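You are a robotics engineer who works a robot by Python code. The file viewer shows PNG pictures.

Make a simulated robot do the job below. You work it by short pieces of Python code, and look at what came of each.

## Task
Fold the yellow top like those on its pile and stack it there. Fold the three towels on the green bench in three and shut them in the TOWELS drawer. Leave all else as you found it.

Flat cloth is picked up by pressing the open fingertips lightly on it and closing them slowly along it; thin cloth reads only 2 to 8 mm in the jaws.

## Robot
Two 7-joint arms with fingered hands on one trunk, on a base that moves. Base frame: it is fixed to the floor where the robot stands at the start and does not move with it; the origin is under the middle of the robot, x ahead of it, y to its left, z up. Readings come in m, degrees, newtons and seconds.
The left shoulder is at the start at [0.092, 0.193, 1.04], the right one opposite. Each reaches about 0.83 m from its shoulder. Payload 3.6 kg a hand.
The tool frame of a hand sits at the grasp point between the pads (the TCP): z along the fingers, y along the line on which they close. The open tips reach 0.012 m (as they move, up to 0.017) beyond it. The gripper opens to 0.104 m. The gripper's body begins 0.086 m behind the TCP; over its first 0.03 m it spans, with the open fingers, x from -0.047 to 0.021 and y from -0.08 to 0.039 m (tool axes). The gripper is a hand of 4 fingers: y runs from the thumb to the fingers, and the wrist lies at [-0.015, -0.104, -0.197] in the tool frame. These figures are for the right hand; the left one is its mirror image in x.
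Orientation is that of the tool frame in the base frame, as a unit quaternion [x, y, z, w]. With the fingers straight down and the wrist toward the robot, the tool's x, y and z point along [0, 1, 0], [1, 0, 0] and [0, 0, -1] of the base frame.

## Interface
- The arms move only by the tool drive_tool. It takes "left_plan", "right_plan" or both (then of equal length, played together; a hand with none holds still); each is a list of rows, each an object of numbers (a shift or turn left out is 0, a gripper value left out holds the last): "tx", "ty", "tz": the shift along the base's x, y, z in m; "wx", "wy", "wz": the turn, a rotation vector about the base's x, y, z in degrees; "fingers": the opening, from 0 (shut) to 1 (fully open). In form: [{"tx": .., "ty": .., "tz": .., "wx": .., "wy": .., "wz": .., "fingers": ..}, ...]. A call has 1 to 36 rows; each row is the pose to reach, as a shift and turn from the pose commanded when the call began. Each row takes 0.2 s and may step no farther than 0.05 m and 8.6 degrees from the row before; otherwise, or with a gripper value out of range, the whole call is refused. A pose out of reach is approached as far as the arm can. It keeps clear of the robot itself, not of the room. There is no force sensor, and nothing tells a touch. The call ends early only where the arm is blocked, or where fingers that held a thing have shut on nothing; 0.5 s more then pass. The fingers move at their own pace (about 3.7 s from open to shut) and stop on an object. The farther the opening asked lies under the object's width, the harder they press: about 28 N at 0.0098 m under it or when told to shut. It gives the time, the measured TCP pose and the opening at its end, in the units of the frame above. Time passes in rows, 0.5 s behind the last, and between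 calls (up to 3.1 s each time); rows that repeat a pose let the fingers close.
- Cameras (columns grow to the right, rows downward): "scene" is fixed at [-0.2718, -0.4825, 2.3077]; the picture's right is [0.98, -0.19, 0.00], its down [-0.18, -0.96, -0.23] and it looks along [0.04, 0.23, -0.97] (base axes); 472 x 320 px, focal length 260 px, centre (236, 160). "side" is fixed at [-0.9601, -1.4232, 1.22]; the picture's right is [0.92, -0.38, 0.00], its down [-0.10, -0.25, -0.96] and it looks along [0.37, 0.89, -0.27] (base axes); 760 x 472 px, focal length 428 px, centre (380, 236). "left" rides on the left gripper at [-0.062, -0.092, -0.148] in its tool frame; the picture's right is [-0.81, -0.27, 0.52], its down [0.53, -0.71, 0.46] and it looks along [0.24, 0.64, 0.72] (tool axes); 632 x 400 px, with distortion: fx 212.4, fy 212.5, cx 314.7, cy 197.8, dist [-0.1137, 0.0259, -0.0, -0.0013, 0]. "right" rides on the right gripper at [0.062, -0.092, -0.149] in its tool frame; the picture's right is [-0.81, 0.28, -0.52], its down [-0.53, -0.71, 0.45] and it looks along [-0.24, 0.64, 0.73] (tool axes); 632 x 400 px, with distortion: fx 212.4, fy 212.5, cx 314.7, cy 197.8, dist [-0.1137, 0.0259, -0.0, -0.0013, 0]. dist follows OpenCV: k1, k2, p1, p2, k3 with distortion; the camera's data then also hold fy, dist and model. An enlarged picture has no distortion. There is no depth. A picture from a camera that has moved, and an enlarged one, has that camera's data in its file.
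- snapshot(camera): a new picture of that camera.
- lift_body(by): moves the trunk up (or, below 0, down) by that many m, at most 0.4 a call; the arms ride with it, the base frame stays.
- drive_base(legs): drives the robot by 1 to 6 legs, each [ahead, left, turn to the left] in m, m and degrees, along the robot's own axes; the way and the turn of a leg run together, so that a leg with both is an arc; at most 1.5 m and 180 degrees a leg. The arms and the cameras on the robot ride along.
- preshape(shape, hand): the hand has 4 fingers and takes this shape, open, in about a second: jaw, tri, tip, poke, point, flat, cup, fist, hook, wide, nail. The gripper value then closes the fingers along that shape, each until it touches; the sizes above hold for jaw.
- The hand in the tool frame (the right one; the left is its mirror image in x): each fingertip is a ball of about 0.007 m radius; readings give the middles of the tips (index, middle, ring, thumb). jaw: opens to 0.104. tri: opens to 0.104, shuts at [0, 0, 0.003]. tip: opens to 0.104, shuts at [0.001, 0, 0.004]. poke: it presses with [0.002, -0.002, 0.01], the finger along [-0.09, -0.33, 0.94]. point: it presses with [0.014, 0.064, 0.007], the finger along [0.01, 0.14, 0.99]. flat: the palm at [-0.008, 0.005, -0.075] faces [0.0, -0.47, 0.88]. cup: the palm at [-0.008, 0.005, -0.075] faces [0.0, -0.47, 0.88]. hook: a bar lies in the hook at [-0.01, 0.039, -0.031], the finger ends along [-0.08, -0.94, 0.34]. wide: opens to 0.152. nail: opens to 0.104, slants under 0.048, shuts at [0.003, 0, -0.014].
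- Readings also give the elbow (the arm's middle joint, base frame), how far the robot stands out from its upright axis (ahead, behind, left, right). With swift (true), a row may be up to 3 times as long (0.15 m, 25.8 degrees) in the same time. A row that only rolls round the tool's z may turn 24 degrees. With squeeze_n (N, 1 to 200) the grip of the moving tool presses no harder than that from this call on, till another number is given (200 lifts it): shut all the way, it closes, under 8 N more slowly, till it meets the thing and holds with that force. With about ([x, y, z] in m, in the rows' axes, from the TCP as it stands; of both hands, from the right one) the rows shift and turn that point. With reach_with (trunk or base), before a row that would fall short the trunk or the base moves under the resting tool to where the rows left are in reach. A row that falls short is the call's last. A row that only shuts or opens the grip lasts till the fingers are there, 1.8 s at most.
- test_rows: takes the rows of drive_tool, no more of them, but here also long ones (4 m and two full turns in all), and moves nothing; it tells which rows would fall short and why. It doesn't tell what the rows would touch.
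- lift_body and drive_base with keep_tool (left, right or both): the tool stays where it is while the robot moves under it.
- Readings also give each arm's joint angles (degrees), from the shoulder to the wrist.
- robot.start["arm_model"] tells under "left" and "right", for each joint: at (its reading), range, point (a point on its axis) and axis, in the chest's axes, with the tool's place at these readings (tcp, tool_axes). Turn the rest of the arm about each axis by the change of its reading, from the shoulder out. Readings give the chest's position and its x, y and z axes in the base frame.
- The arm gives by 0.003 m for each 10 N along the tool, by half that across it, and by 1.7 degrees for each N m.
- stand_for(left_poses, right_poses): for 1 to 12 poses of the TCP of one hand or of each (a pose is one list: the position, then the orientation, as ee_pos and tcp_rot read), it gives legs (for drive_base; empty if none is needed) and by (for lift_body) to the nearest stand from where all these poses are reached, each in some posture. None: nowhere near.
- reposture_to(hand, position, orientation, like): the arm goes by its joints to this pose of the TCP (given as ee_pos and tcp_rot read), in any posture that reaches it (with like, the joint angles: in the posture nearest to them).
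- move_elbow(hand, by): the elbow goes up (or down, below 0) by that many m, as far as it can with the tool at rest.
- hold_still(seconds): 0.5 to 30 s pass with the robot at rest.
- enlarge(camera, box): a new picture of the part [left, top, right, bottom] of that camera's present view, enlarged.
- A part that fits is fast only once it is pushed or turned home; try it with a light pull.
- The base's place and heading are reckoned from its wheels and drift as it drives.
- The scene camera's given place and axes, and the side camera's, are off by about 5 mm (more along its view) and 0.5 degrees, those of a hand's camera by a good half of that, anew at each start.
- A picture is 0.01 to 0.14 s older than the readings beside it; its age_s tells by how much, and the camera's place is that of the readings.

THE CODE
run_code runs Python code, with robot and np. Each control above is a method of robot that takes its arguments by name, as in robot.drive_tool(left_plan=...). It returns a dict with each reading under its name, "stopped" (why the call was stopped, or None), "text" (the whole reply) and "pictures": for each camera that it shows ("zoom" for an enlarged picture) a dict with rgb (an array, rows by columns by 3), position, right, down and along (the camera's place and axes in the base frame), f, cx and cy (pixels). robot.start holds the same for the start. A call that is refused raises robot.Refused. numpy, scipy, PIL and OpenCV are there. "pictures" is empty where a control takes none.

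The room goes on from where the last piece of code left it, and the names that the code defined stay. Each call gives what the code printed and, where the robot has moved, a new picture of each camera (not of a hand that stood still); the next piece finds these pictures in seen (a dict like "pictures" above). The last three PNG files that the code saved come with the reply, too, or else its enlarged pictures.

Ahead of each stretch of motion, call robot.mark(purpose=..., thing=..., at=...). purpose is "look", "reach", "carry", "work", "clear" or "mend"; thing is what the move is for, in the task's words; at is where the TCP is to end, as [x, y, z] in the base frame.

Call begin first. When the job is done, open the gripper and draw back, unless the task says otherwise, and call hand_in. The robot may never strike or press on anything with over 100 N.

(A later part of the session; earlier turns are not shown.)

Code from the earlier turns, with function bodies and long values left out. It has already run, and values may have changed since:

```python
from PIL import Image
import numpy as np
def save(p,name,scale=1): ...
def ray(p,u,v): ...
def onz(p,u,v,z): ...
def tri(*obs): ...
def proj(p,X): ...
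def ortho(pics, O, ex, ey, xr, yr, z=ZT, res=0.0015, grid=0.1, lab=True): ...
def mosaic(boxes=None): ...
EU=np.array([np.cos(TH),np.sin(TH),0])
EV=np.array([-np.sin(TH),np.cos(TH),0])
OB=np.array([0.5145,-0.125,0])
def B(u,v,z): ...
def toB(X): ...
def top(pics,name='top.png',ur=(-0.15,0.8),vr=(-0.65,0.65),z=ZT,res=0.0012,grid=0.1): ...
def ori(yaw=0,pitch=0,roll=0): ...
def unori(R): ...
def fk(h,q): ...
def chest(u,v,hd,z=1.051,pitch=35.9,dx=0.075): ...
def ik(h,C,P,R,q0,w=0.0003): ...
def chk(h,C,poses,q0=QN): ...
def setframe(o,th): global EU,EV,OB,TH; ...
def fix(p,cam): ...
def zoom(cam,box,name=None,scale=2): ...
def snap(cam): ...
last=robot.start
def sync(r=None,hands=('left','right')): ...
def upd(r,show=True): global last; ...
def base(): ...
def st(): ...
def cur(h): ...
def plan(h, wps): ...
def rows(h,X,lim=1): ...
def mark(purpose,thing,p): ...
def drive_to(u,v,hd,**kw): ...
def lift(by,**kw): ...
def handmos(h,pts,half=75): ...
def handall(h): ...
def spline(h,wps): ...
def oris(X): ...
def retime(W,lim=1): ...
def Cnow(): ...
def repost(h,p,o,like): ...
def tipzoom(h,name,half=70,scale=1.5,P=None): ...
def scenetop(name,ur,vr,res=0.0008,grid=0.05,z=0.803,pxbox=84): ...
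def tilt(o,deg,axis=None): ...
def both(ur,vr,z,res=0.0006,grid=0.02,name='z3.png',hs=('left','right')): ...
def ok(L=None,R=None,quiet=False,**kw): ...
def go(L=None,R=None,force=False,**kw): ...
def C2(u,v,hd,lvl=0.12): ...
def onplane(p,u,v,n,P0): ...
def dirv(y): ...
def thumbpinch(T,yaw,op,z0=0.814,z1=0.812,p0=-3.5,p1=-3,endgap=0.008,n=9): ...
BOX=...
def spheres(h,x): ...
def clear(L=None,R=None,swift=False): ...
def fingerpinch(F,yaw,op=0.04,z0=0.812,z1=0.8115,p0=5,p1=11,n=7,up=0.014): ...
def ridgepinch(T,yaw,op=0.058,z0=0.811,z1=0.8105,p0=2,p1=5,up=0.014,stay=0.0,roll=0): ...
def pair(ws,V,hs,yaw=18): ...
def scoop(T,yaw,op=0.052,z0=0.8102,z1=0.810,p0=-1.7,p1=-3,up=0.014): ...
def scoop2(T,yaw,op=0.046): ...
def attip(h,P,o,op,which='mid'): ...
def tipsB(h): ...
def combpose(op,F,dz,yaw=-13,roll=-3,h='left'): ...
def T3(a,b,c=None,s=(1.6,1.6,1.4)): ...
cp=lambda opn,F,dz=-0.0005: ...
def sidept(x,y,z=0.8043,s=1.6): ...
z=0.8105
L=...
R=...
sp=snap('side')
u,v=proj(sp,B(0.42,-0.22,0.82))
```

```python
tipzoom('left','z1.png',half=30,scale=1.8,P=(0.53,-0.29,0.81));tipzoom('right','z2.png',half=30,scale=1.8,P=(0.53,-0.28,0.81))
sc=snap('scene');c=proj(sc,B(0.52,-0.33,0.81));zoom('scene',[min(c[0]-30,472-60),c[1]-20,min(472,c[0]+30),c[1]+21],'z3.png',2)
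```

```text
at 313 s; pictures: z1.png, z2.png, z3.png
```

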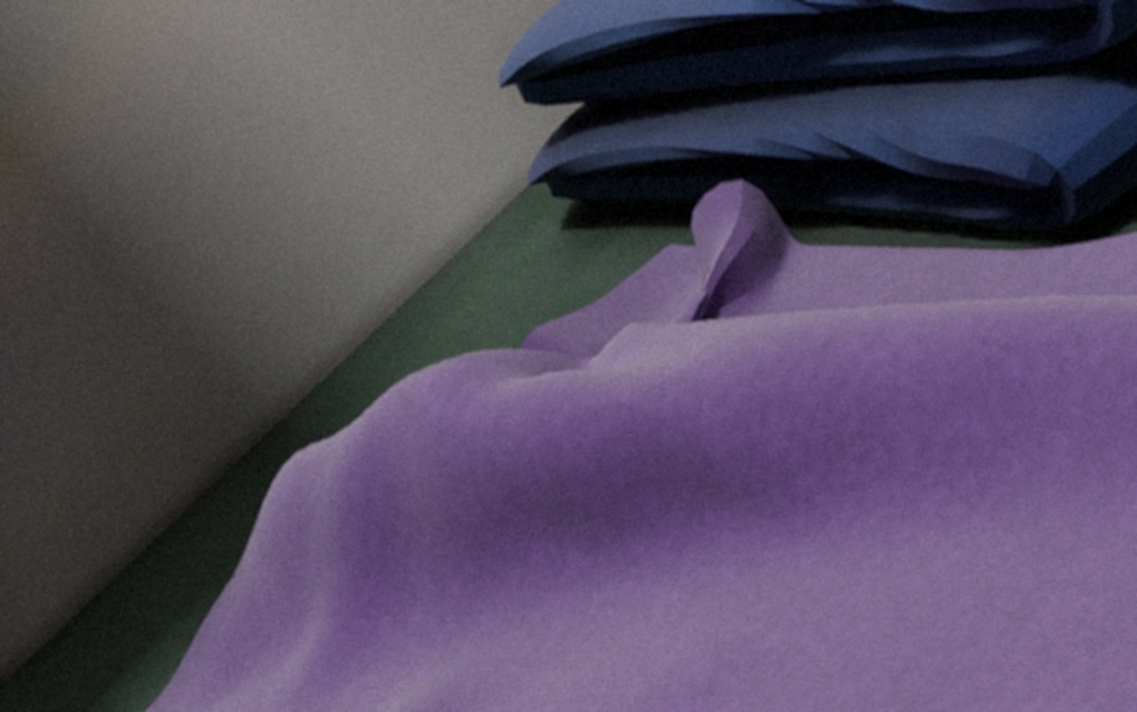

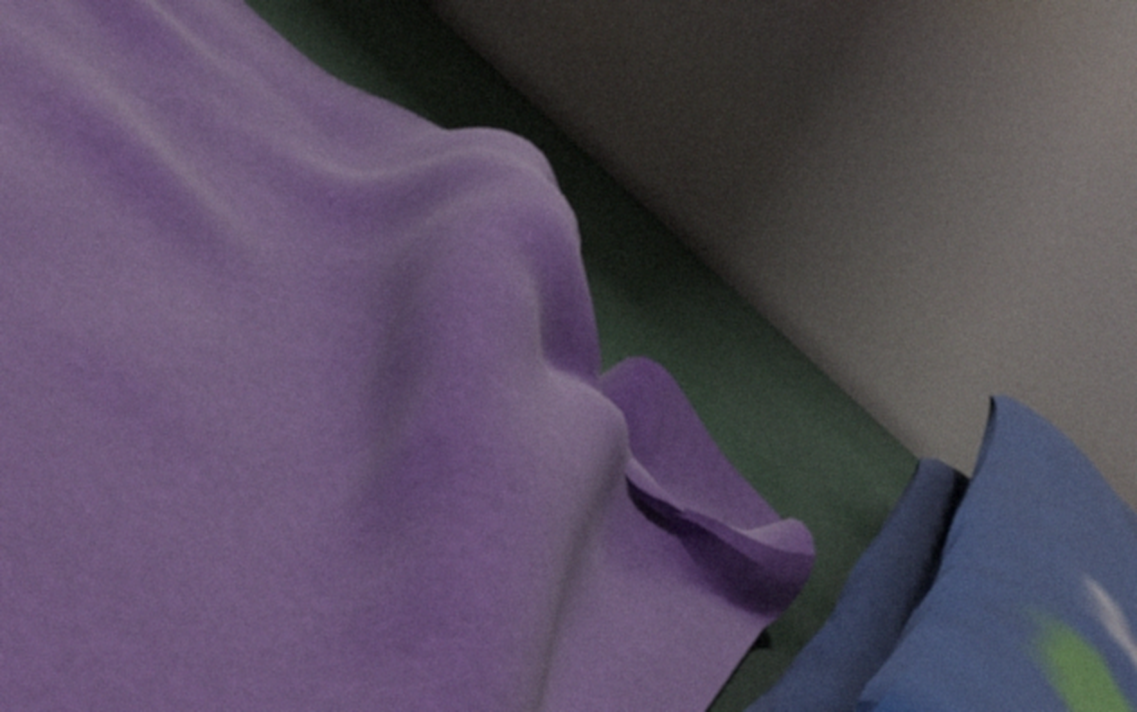

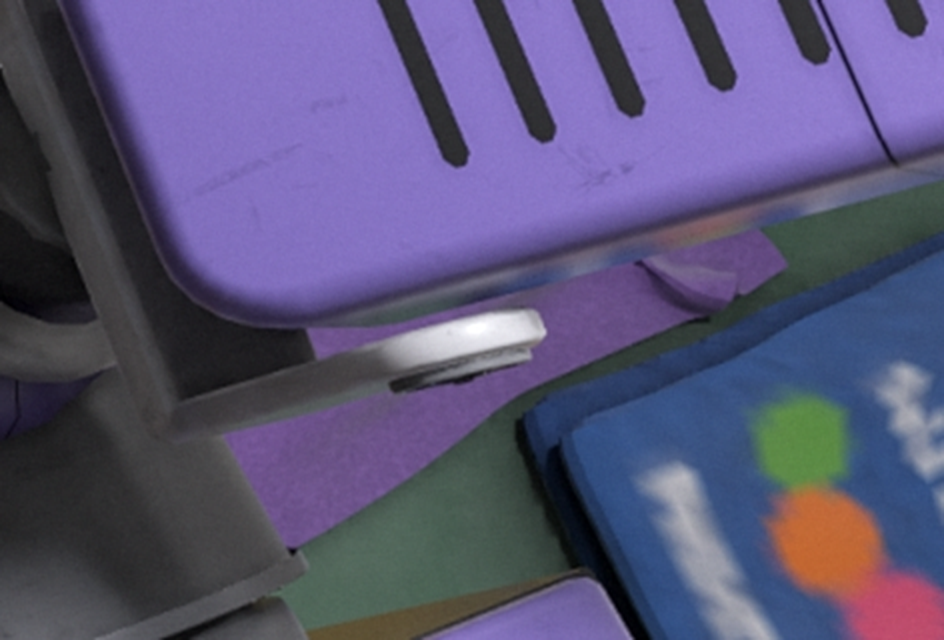

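```python
mark('work','purple towel',(0.012,-0.243,0.811))
drive_to(-0.288,-0.2,0,keep_tool='both')
z=0.8117
L=[(2,(0.165,-0.122,z),(-16,5,-2),0),(5,(0.045,-0.122,z),(-15,4,-2),0),(2,(0.014,-0.122,z),(-15,4,-2),0)]
R=[(2,(0.162,-0.365,z),(13,5,2),0),(5,(0.043,-0.366,z),(13,4,2),0),(2,(0.012,-0.366,z),(13,4,2),0)]
clear(L,R)
go(L,R)
P=both((-0.04,0.50),(-0.44,0.0),0.804,0.0007,name='z1.png')
sp=snap('side');u,v=proj(sp,B(0.22,-0.22,0.82));so=zoom('side',[u-75,v-45,min(760,u+75),v+45],'z3.png',1.6)
```

```text
t 316.8 stopped None base [-0.287 -0.202 -0.07 ] chest [-0.263 -0.201  1.262] pitch 18.8 out [0.53, 0.26, 0.42, 0.48]
  left [ 0.1948 -0.1233  0.8135] [-16.    5.3  -2. ] gap 0.0 dev mm [0. 0. 0.] q [ 43  33 -52 103  14 -57  42] el [-0.11  0.14  1.01]
  right [ 0.1916 -0.3651  0.8141] [13.3  5.3  1.9] gap 0.0 dev mm [0. 0. 0.] q [ 42  46 -51 105  20 -49  44] el [-0.14 -0.6   1.05]
clearance {('left', 'bench'): (0.04, 8), ('right', 'bench'): (0.04, 8)}
t 318.9 stopped None base [-0.287 -0.202 -0.07 ] chest [-0.262 -0.201  1.262] pitch 18.7 out [0.35, 0.26, 0.46, 0.52]
  left [ 0.0159 -0.1227  0.8137] [-15.2   4.6  -1.9] gap 0.0 dev mm [ 1.9 -0.7  2. ] q [ 18  42 -54 131 -10 -66  55] el [-0.23  0.18  1.01]
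  right [ 0.0138 -0.3657  0.8139] [12.9  4.4  2. ] gap 0.0 dev mm [1.8 0.3 2.2] q [ 13  60 -48 133  -6 -54  64] el [-0.24 -0.65  1.08]
at 319 s; pictures: scene, right, left, side, z1.png, z3.png
```

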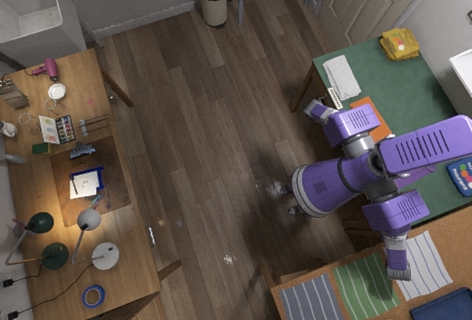

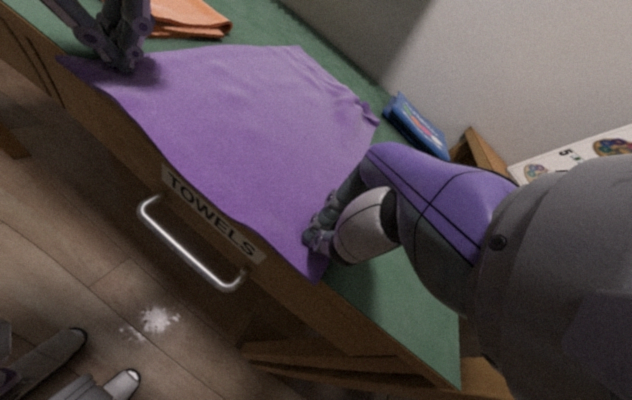

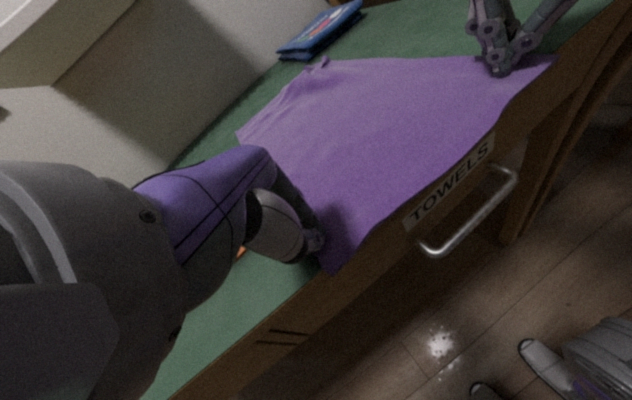

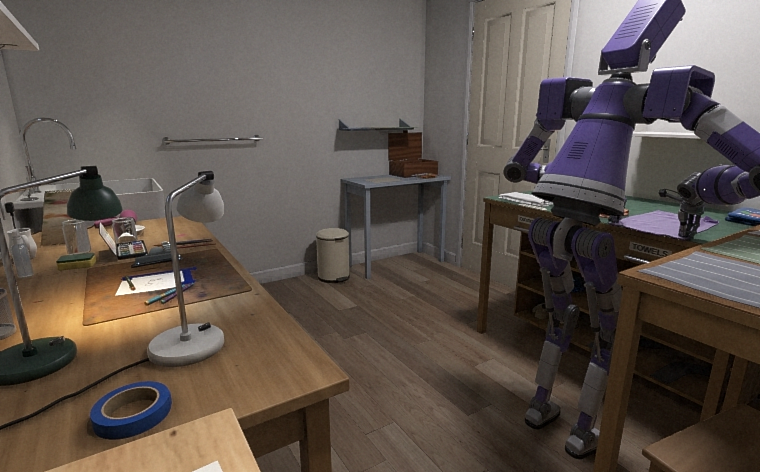

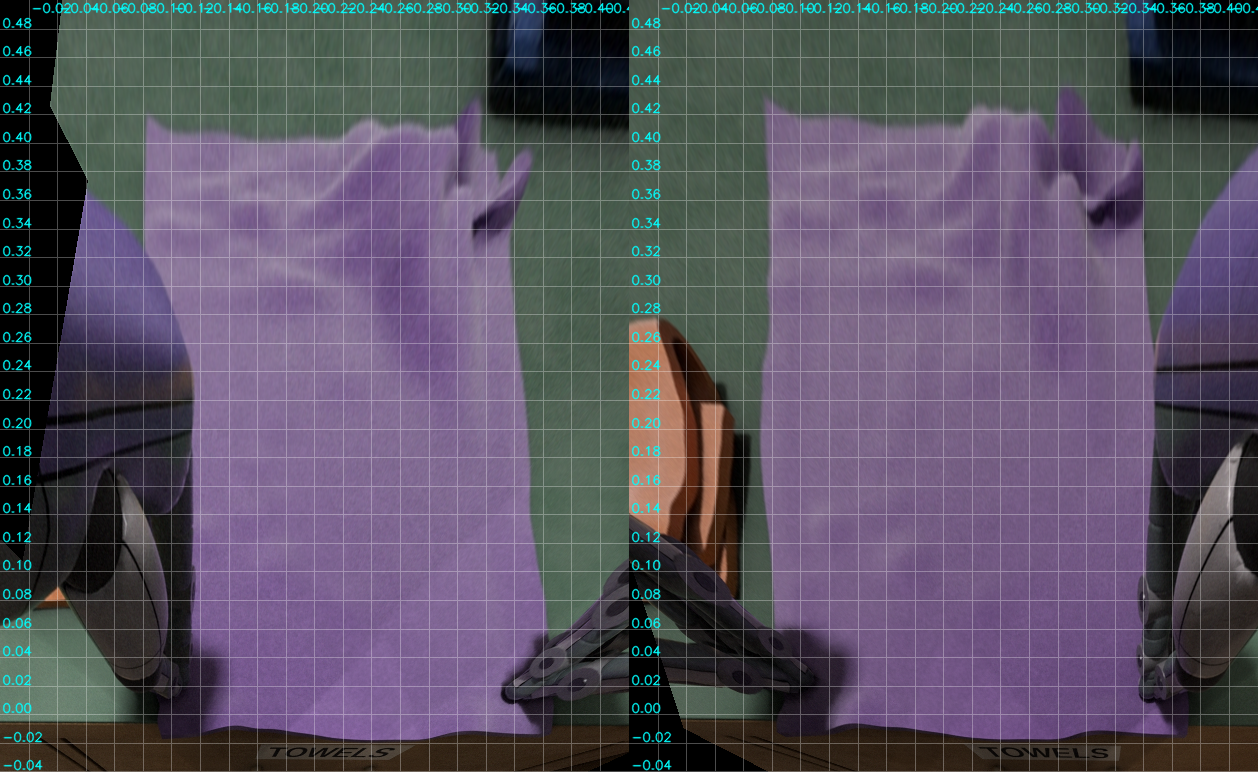

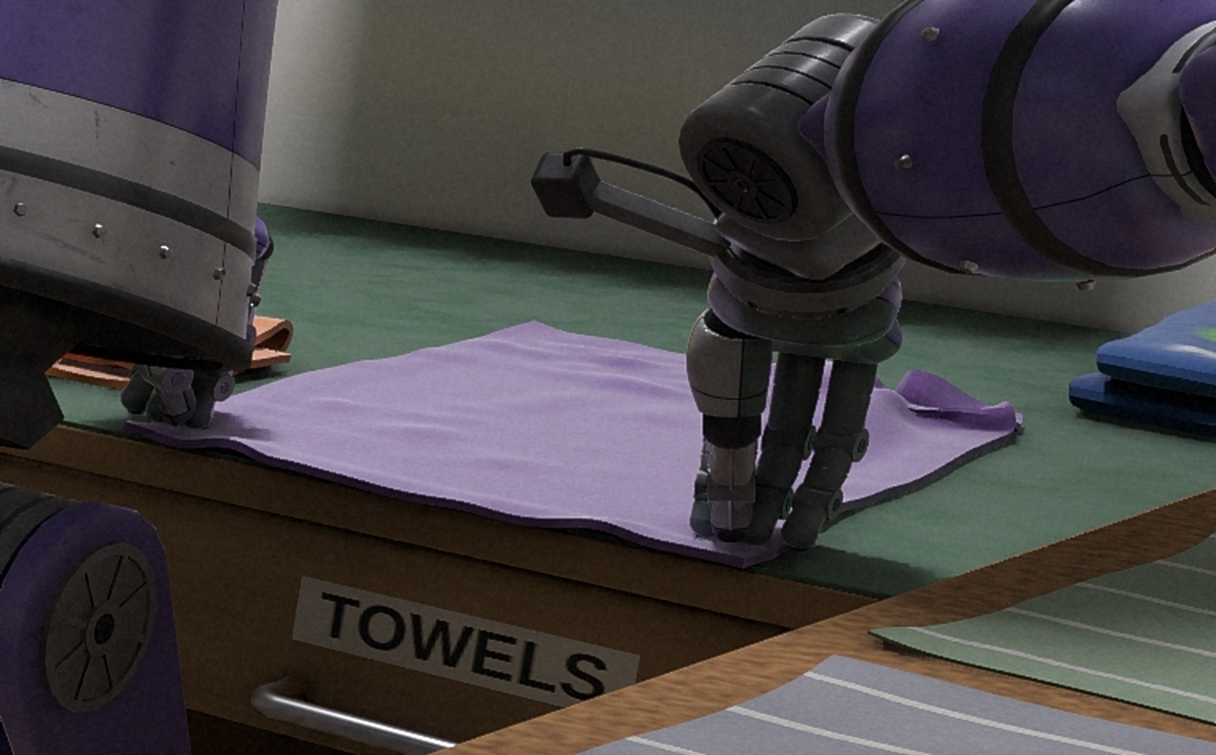

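```python
oa=tipzoom('left','z1.png',half=70,scale=1.6,P=(-0.02,-0.27,0.70));ob=tipzoom('right','z2.png',half=70,scale=1.6,P=(-0.02,-0.27,0.70))
u,v=proj(sp,B(0.0,-0.22,0.72));so=zoom('side',[u-75,v-45,min(760,u+75),v+45],'z3.png',1.6)
HAND=(oa,ob,so)
```

```text
at 319 s; pictures: z1.png, z2.png, z3.png
```

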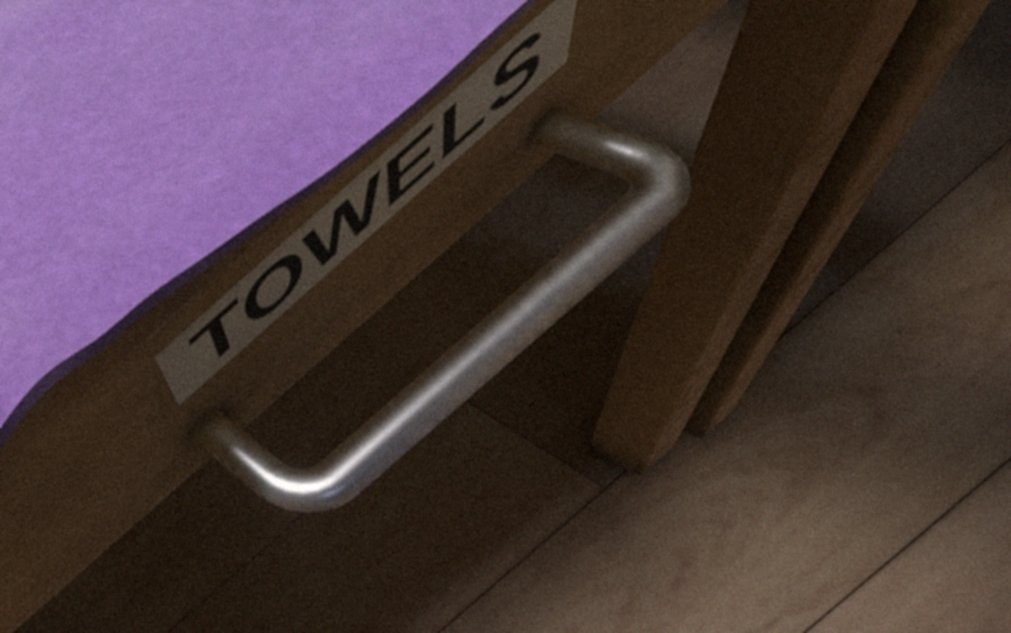

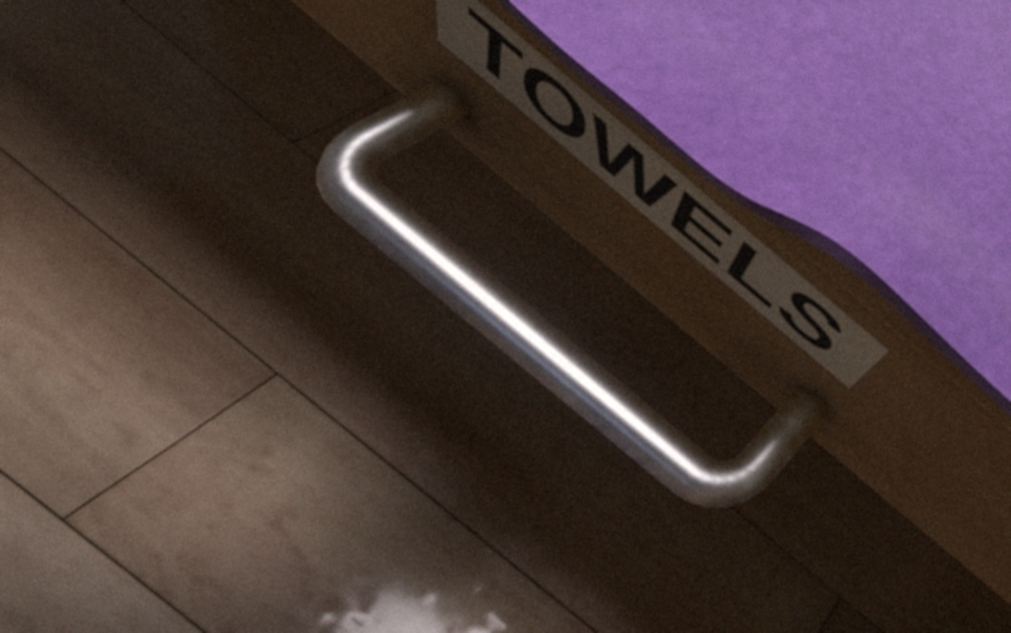

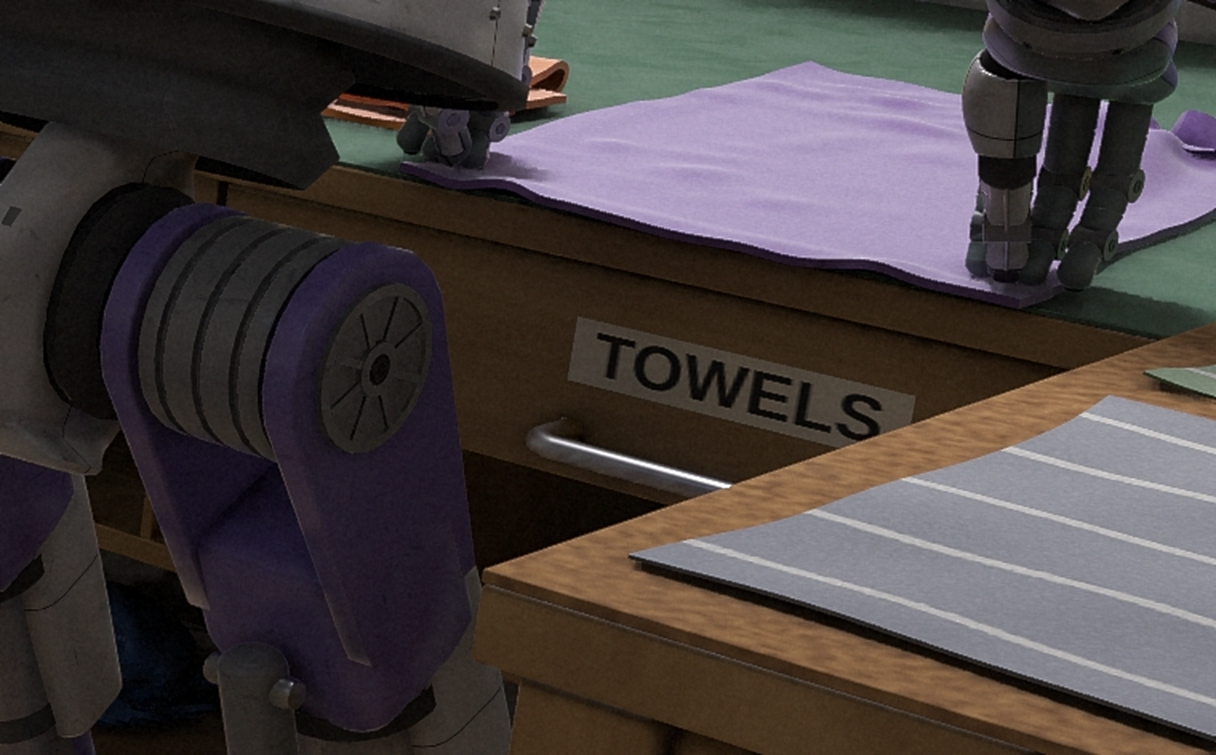

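```python
s=(1.6,1.6,1.6)
print('bar left end');T3((305,490),(340,172),(542,438),s)
print('bar right end');T3((663,182),(718,484),None,s)
print('root left');T3((207,428),(452,100),(572,432),s)
print('root right');T3((540,128),(815,405),None,s)
print('label BL');T3((180,403),(438,40),(568,380),s)
print('label BR');T3((570,52),(850,387),None,s)
mark('reach','purple towel',(0.385,-0.235,0.82))
L=[(2,(0.016,-0.122,0.835),(-15,4,-2),0.006),(3,(0.08,-0.122,0.88),(-12,3,-1),0.02),(5,(0.28,-0.125,0.878),(-6,0,0),0.046),(2,(0.32,-0.125,0.87),(-5,0,0),0.052)]
R=[(2,(0.014,-0.365,0.835),(13,4,2),0.006),(3,(0.08,-0.36,0.88),(12,3,1),0.02),(5,(0.27,-0.338,0.88),(8,0,0),0.046),(2,(0.305,-0.335,0.875),(7,0,0),0.052)]
clear(L,R)
go(L,R)
P=both((0.28,0.48),(-0.42,-0.04),0.804,0.0005,name='z1.png')
u,v=proj(sp,B(0.33,-0.27,0.82));so=zoom('side',[u-45,v-28,min(760,u+45),v+28],'z3.png',1.6)
oa=tipzoom('left','z2.png',half=34,scale=1.6,P=(0.37,-0.31,0.81))
```

```text
bar left end
hands [-0.0232 -0.204   0.6894] [0.0012, 0.0012] all [-0.0241 -0.2037  0.6922] [0.0013, 0.0019, 0.0014]
bar right end
hands [-0.0239 -0.3373  0.6866] [0.0008, 0.0008] 
root left
hands [ 0.0105 -0.2003  0.6868] [0.0, 0.0] all [ 0.0096 -0.2     0.6886] [0.0001, 0.0011, 0.0011]
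root right
hands [ 0.0126 -0.3447  0.6804] [0.0009, 0.0009] 
label BL
hands [ 0.0101 -0.196   0.7134] [0.0001, 0.0001] all [ 0.0095 -0.1951  0.714 ] [0.0008, 0.0011, 0.0019]
label BR
hands [ 0.0096 -0.3479  0.7133] [0.0008, 0.0008] 
clearance {}
t 322.1 stopped None base [-0.287 -0.202 -0.07 ] chest [-0.262 -0.201  1.261] pitch 18.9 out [0.68, 0.26, 0.34, 0.4]
  left [ 0.3204 -0.1251  0.8702] [-5.  -0.  -0.2] gap 0.0505 dev mm [ 0.4 -0.1  0.2] q [ 61  16 -45  77  19 -68  35] el [-0.02  0.06  1.04]
  right [ 0.3056 -0.3346  0.8753] [ 6.9 -0.   0. ] gap 0.0513 dev mm [0.6 0.4 0.3] q [ 61  28 -48  84  28 -66  34] el [-0.04 -0.52  1.06]
at 322 s; pictures: scene, right, left, side, z1.png, z3.png, z2.png
```

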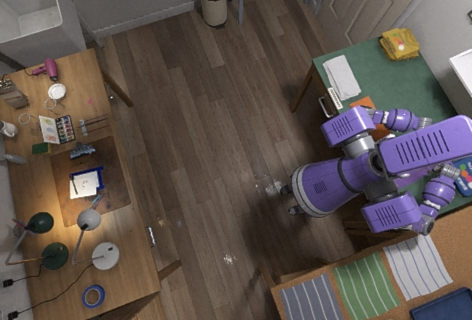

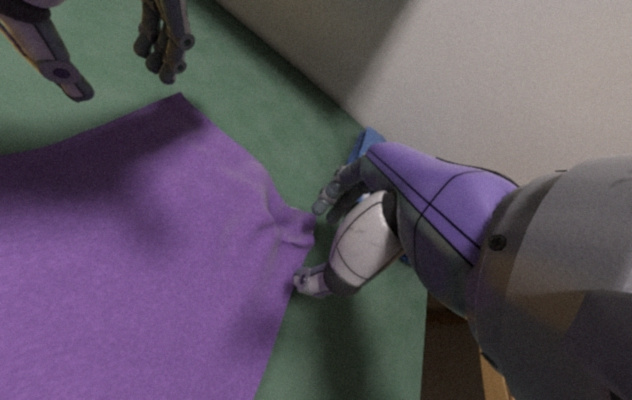

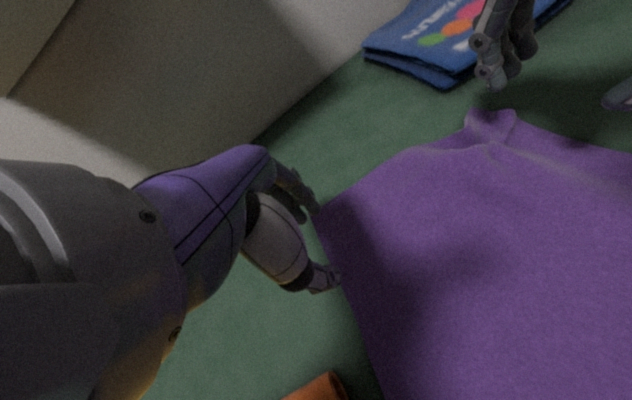

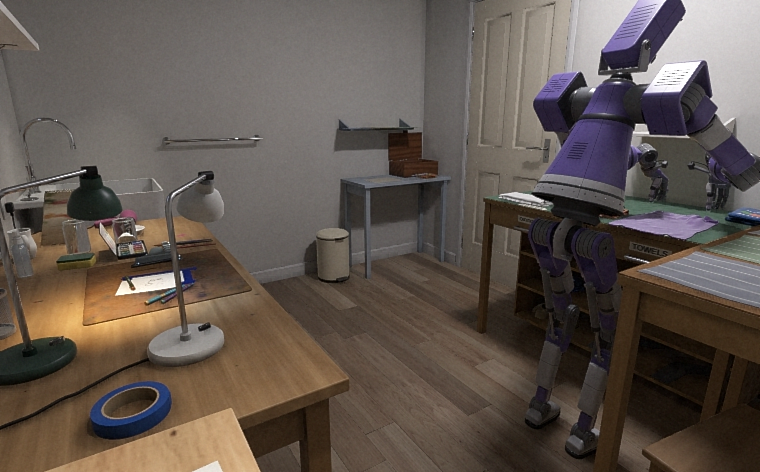

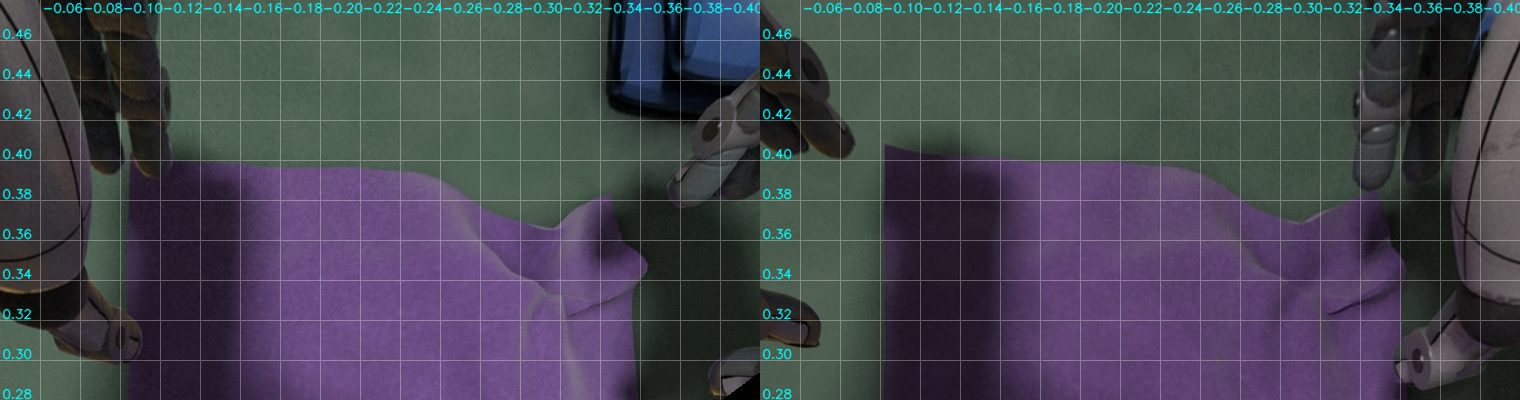

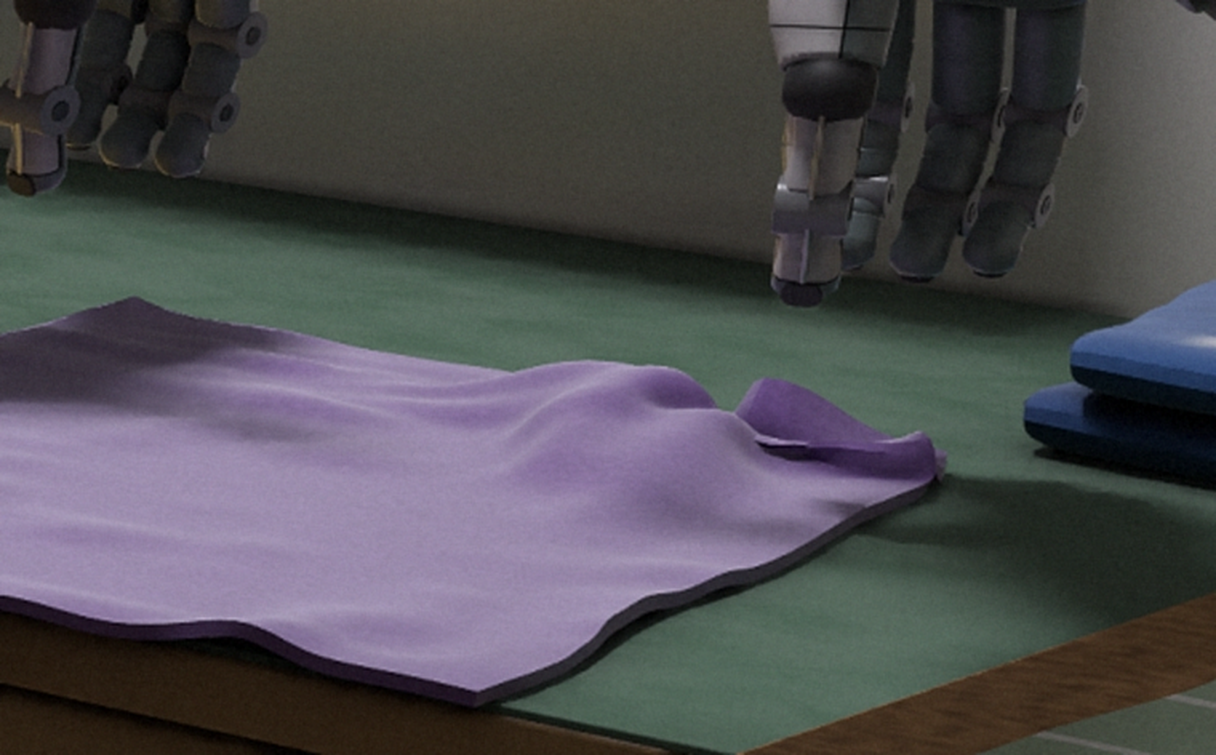

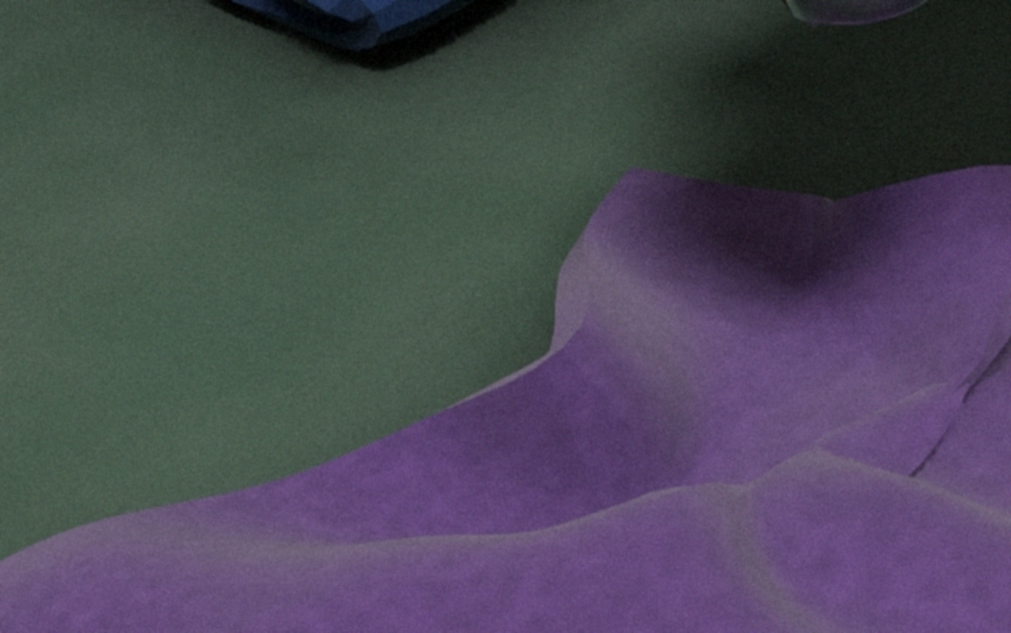

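```python
ob=tipzoom('right','z1.png',half=34,scale=1.8,P=(0.35,-0.325,0.81));oa=tipzoom('left','z2.png',half=34,scale=1.8,P=(0.35,-0.325,0.81))
Pz=[oa,ob]
Image.fromarray(np.hstack([ortho([p],OB,EU,EV,(0.29,0.41),(-0.38,-0.26),0.808,0.0002,0.02)[0] for p in Pz])).save('z3.png')
```

```text
at 322 s; pictures: z1.png, z2.png, z3.png
```

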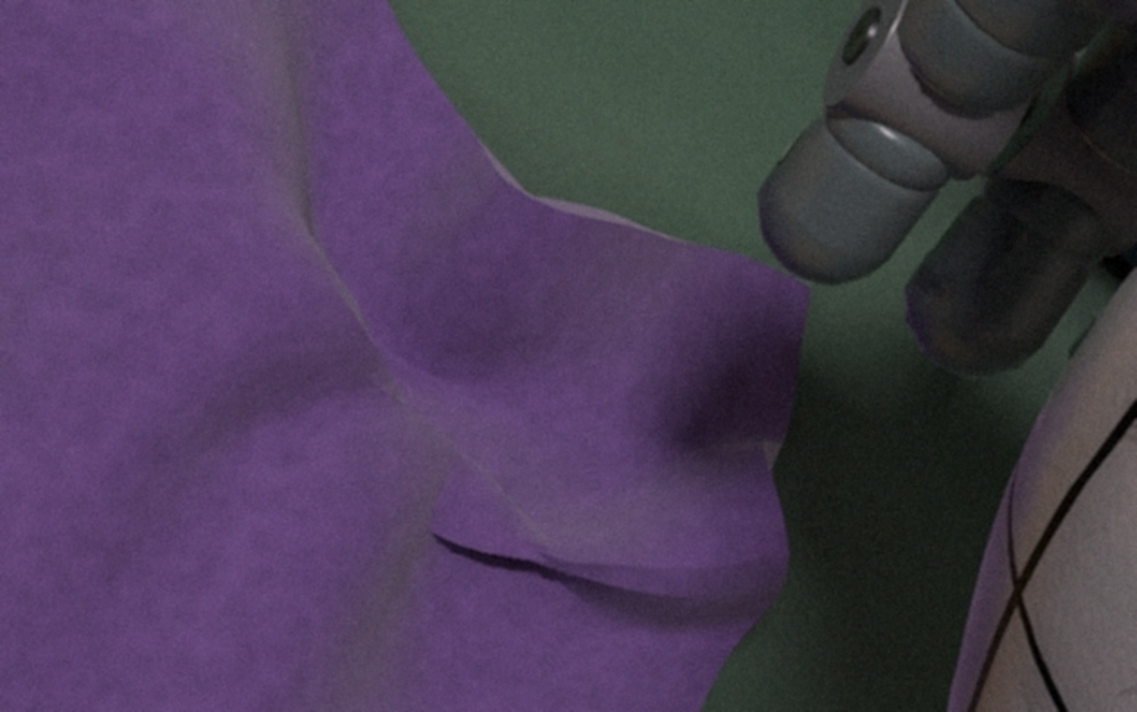

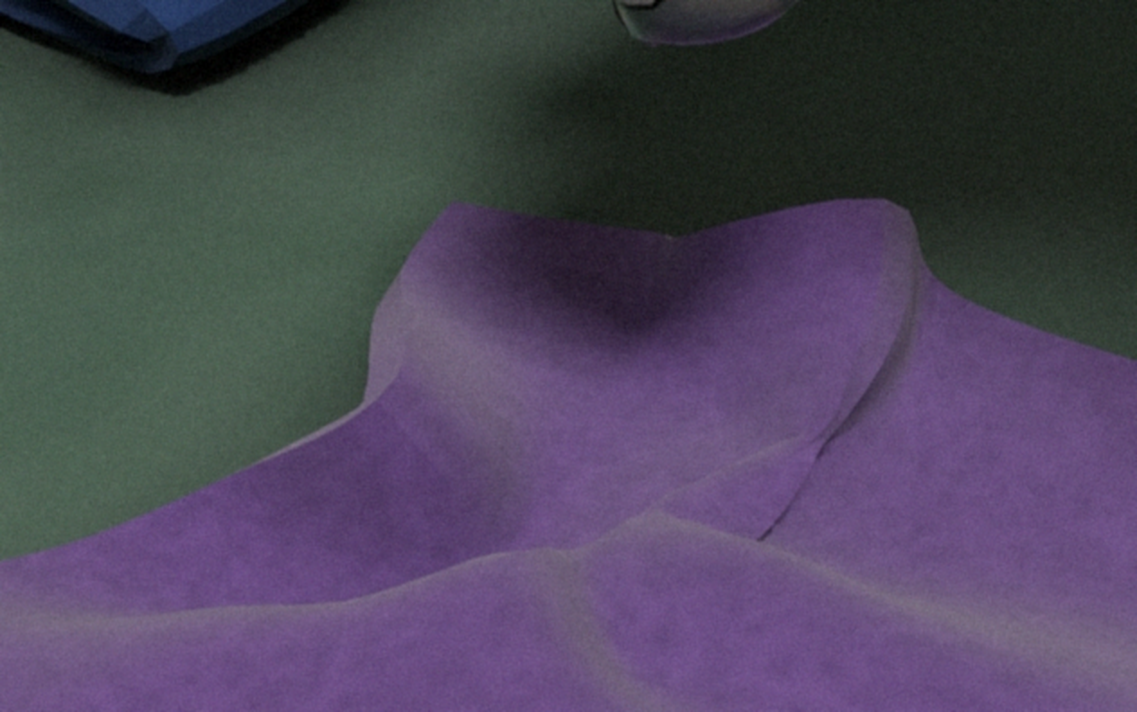

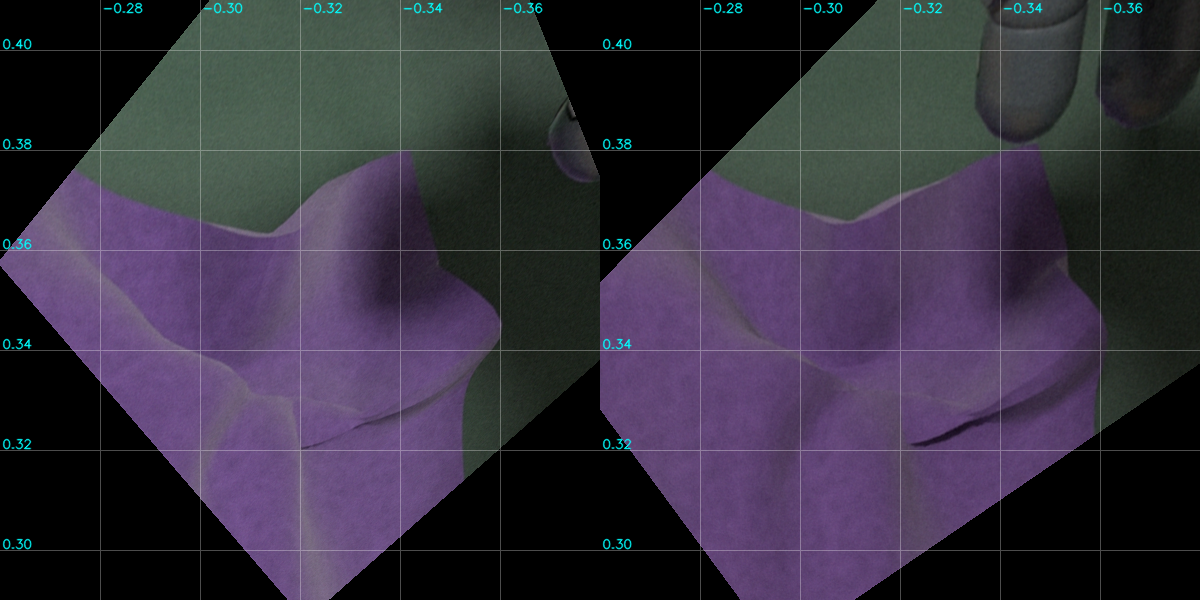

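```python
aL,wL,bL=scoop((0.351,-0.129),-4)
aR,wR,bR=ridgepinch((0.338,-0.335),10,0.043,0.8113,0.811,-3.5,-4.5,0.022)
print(len(wL),[w[0] for w in wL],[w[0] for w in wR])
clear(wL,wR)
go(wL,wR,squeeze_n=20)
print(last['left_fingertips'],last['right_fingertips'])
tipzoom('left','z1.png',half=55,scale=1.4);tipzoom('right','z2.png',half=55,scale=1.4)
so=zoom('side',[u-55,v-34,min(760,u+55),v+34],'z3.png',1.6)
```

```text
7 [3, 2, 3, 3, 3, 3, 1] [3, 2, 3, 3, 3, 3, 1]
clearance {('left', 'bench'): (0.034, 14), ('right', 'bench'): (0.034, 13), ('right', 'blue'): (-0.009, 4), 'hands': (0.044, 3)}
t 326.2 stopped None base [-0.287 -0.202 -0.07 ] chest [-0.262 -0.201  1.261] pitch 18.8 out [0.7, 0.26, 0.28, 0.34]
  left [ 0.363  -0.1301  0.8129] [-3.8 -2.5  0. ] gap 0.0065 dev mm [ 2.  -0.4  2.9] q [ 68   6 -45  47  20 -53  28] el [0.01 0.   1.06]
  right [ 0.349  -0.3324  0.8128] [ 9.8 -4.1  0.3] gap 0.0049 dev mm [1.2 0.9 1.8] q [ 67  17 -49  54  34 -53  18] el [-0.   -0.46  1.06]
[[-0.006, 0.011, 0.0035], [0.0103, 0.0101, 0.0027], [0.0289, 0.0058, 0.0007], [-0.0027, -0.0031, 0.0004]] [[0.0057, 0.0102, 0.0034], [-0.0121, 0.0068, 0.0034], [-0.0278, 0.0041, -0.0003], [0.0004, -0.002, 0.0003]]
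at 326 s; pictures: scene, right, left, side, z1.png, z2.png, z3.png
```

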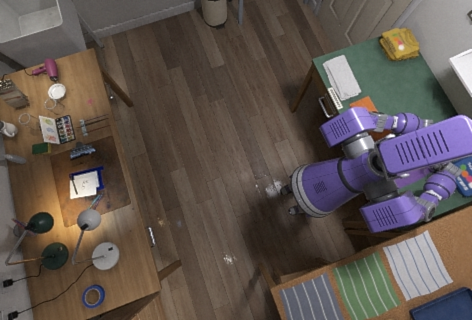

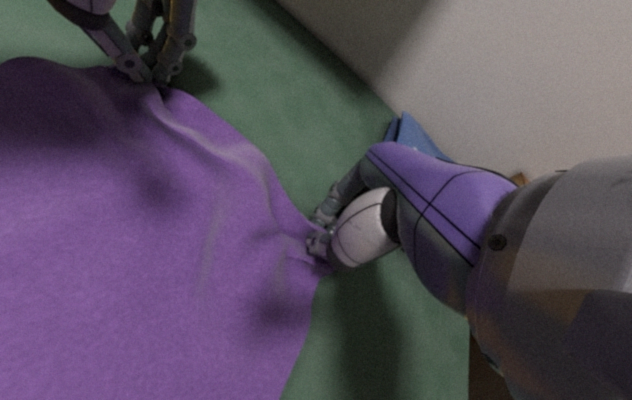

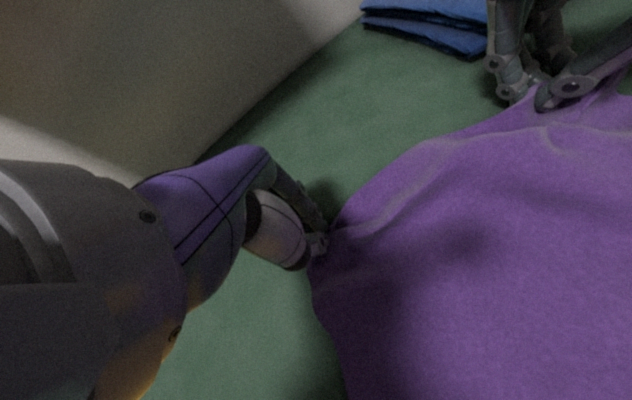

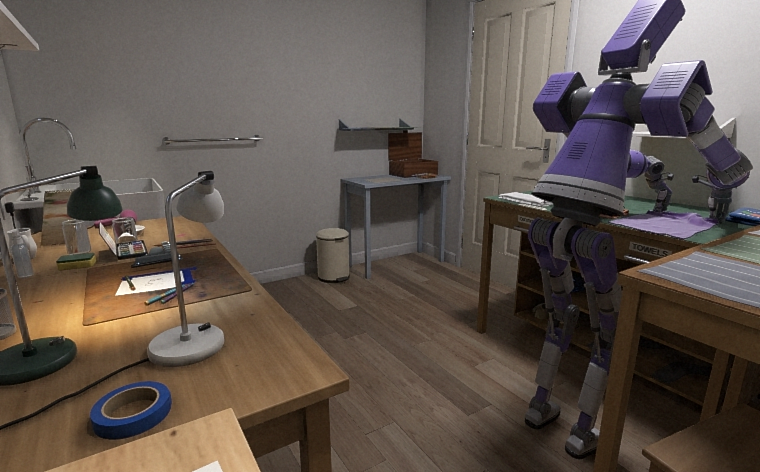

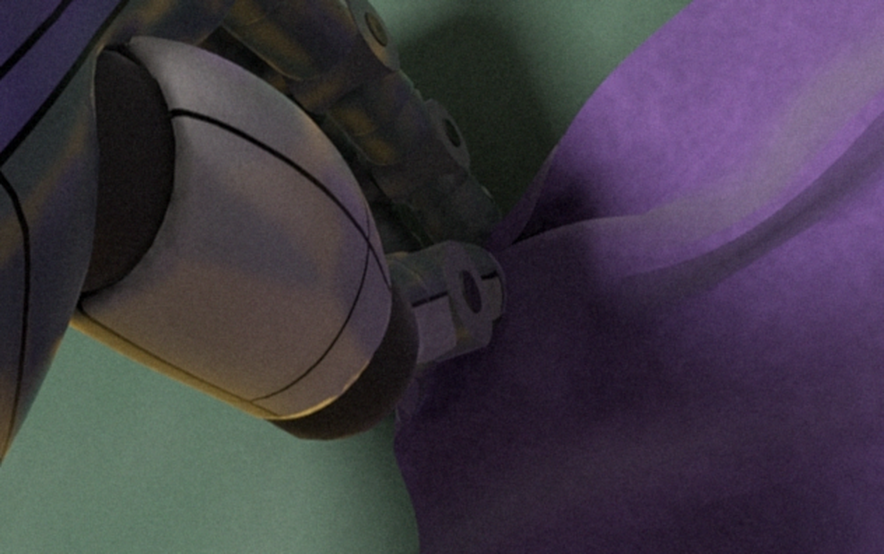

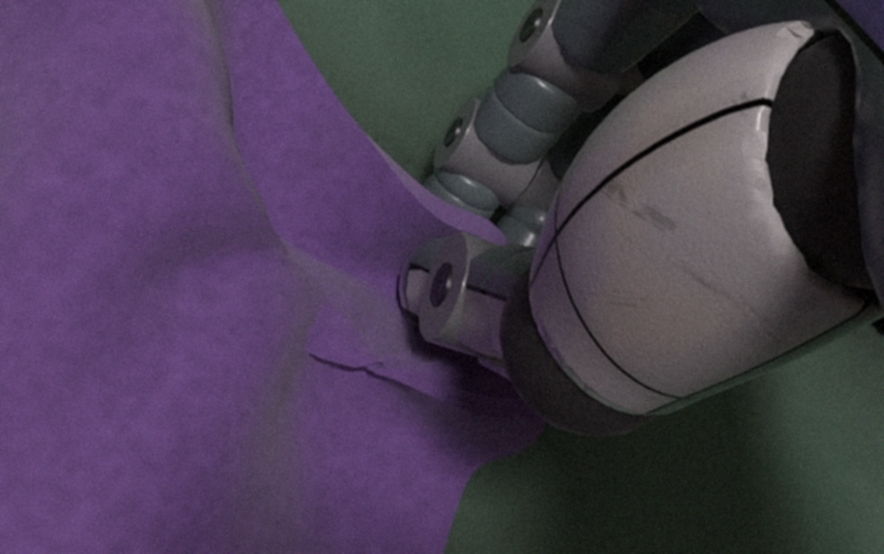

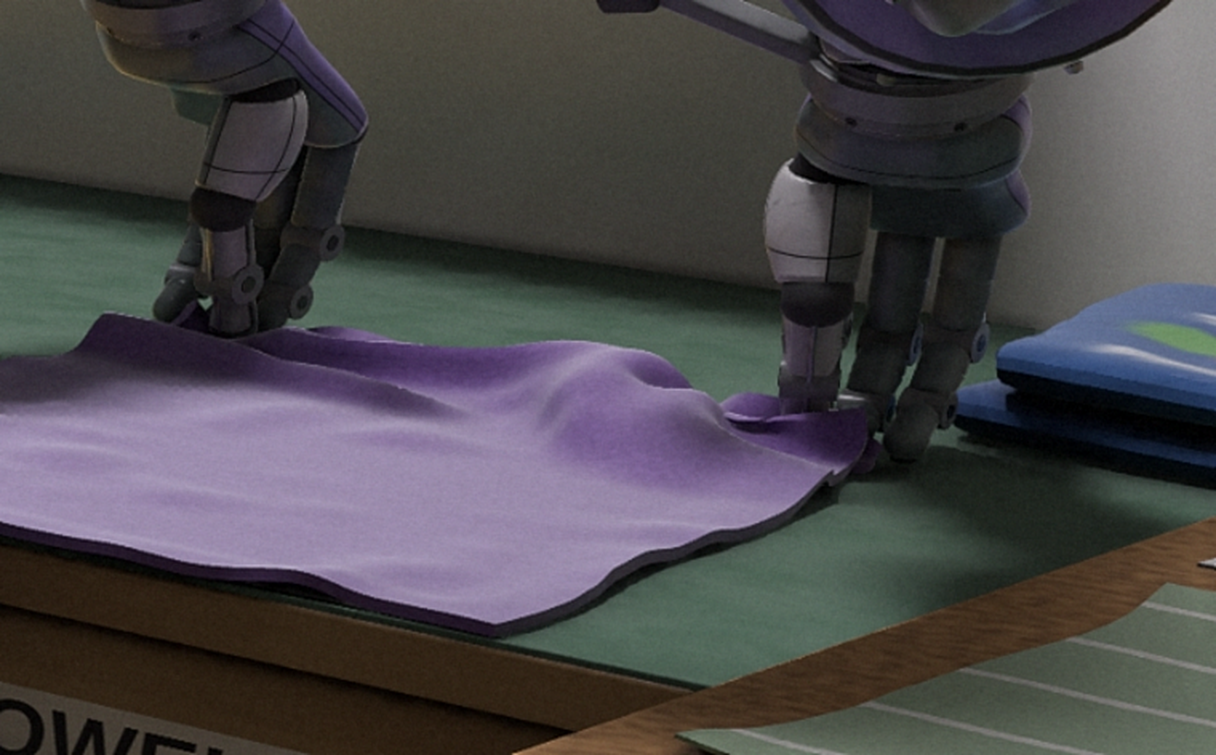

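```python
V=-0.24;hs=0.113
mark('work','purple towel',(0.385,V,0.90))
L=[(3,(0.364,-0.130,0.835),(-4,-1,0),0),(2,(0.376,-0.128,0.868),(-4,4,0),0),(3,(0.390,V+hs,0.902),tilt((-4,0,0),11),0)]
R=[(3,(0.352,-0.336,0.835),(9,-2,0),0),(2,(0.366,-0.345,0.868),(7,4,0),0),(3,(0.382,V-hs,0.902),tilt((4,0,0),11),0)]
clear(L,R)
go(L,R)
print(last['left_fingertips'],last['right_fingertips'])
u,v=proj(sp,B(0.22,-0.22,0.85));so=zoom('side',[u-75,v-45,min(760,u+75),v+45],'z3.png',1.6)
tipzoom('left','z1.png',half=55,scale=1.4);tipzoom('right','z2.png',half=55,scale=1.4)
```

```text
clearance {('left', 'bench'): (0.04, 0), ('right', 'bench'): (0.039, 0), ('right', 'blue'): (0.007, 0), 'hands': (0.048, 0)}
t 328.4 stopped None base [-0.287 -0.202 -0.07 ] chest [-0.262 -0.201  1.262] pitch 18.8 out [0.72, 0.26, 0.32, 0.38]
  left [ 0.391  -0.1276  0.9021] [-4.  11.   0.7] gap 0.0019 dev mm [ 1.  -0.6  0.1] q [ 67  12 -45  66  12 -56  36] el [0.   0.04 1.06]
  right [ 0.3823 -0.3529  0.9021] [ 4.  10.7 -1. ] gap 0.0038 dev mm [0.3 0.1 0.1] q [ 66  24 -46  72  21 -54  33] el [-0.02 -0.5   1.07]
[[-0.0052, 0.0076, 0.004], [0.0113, 0.0086, 0.0044], [0.028, 0.0036, -0.0007], [-0.0015, 0.0023, -0.0014]] [[0.0057, 0.0102, 0.0034], [-0.0121, 0.0068, 0.0034], [-0.0277, 0.0035, 0.0004], [0.0004, -0.002, 0.0003]]
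at 329 s; pictures: scene, right, left, side, z3.png, z1.png, z2.png
```

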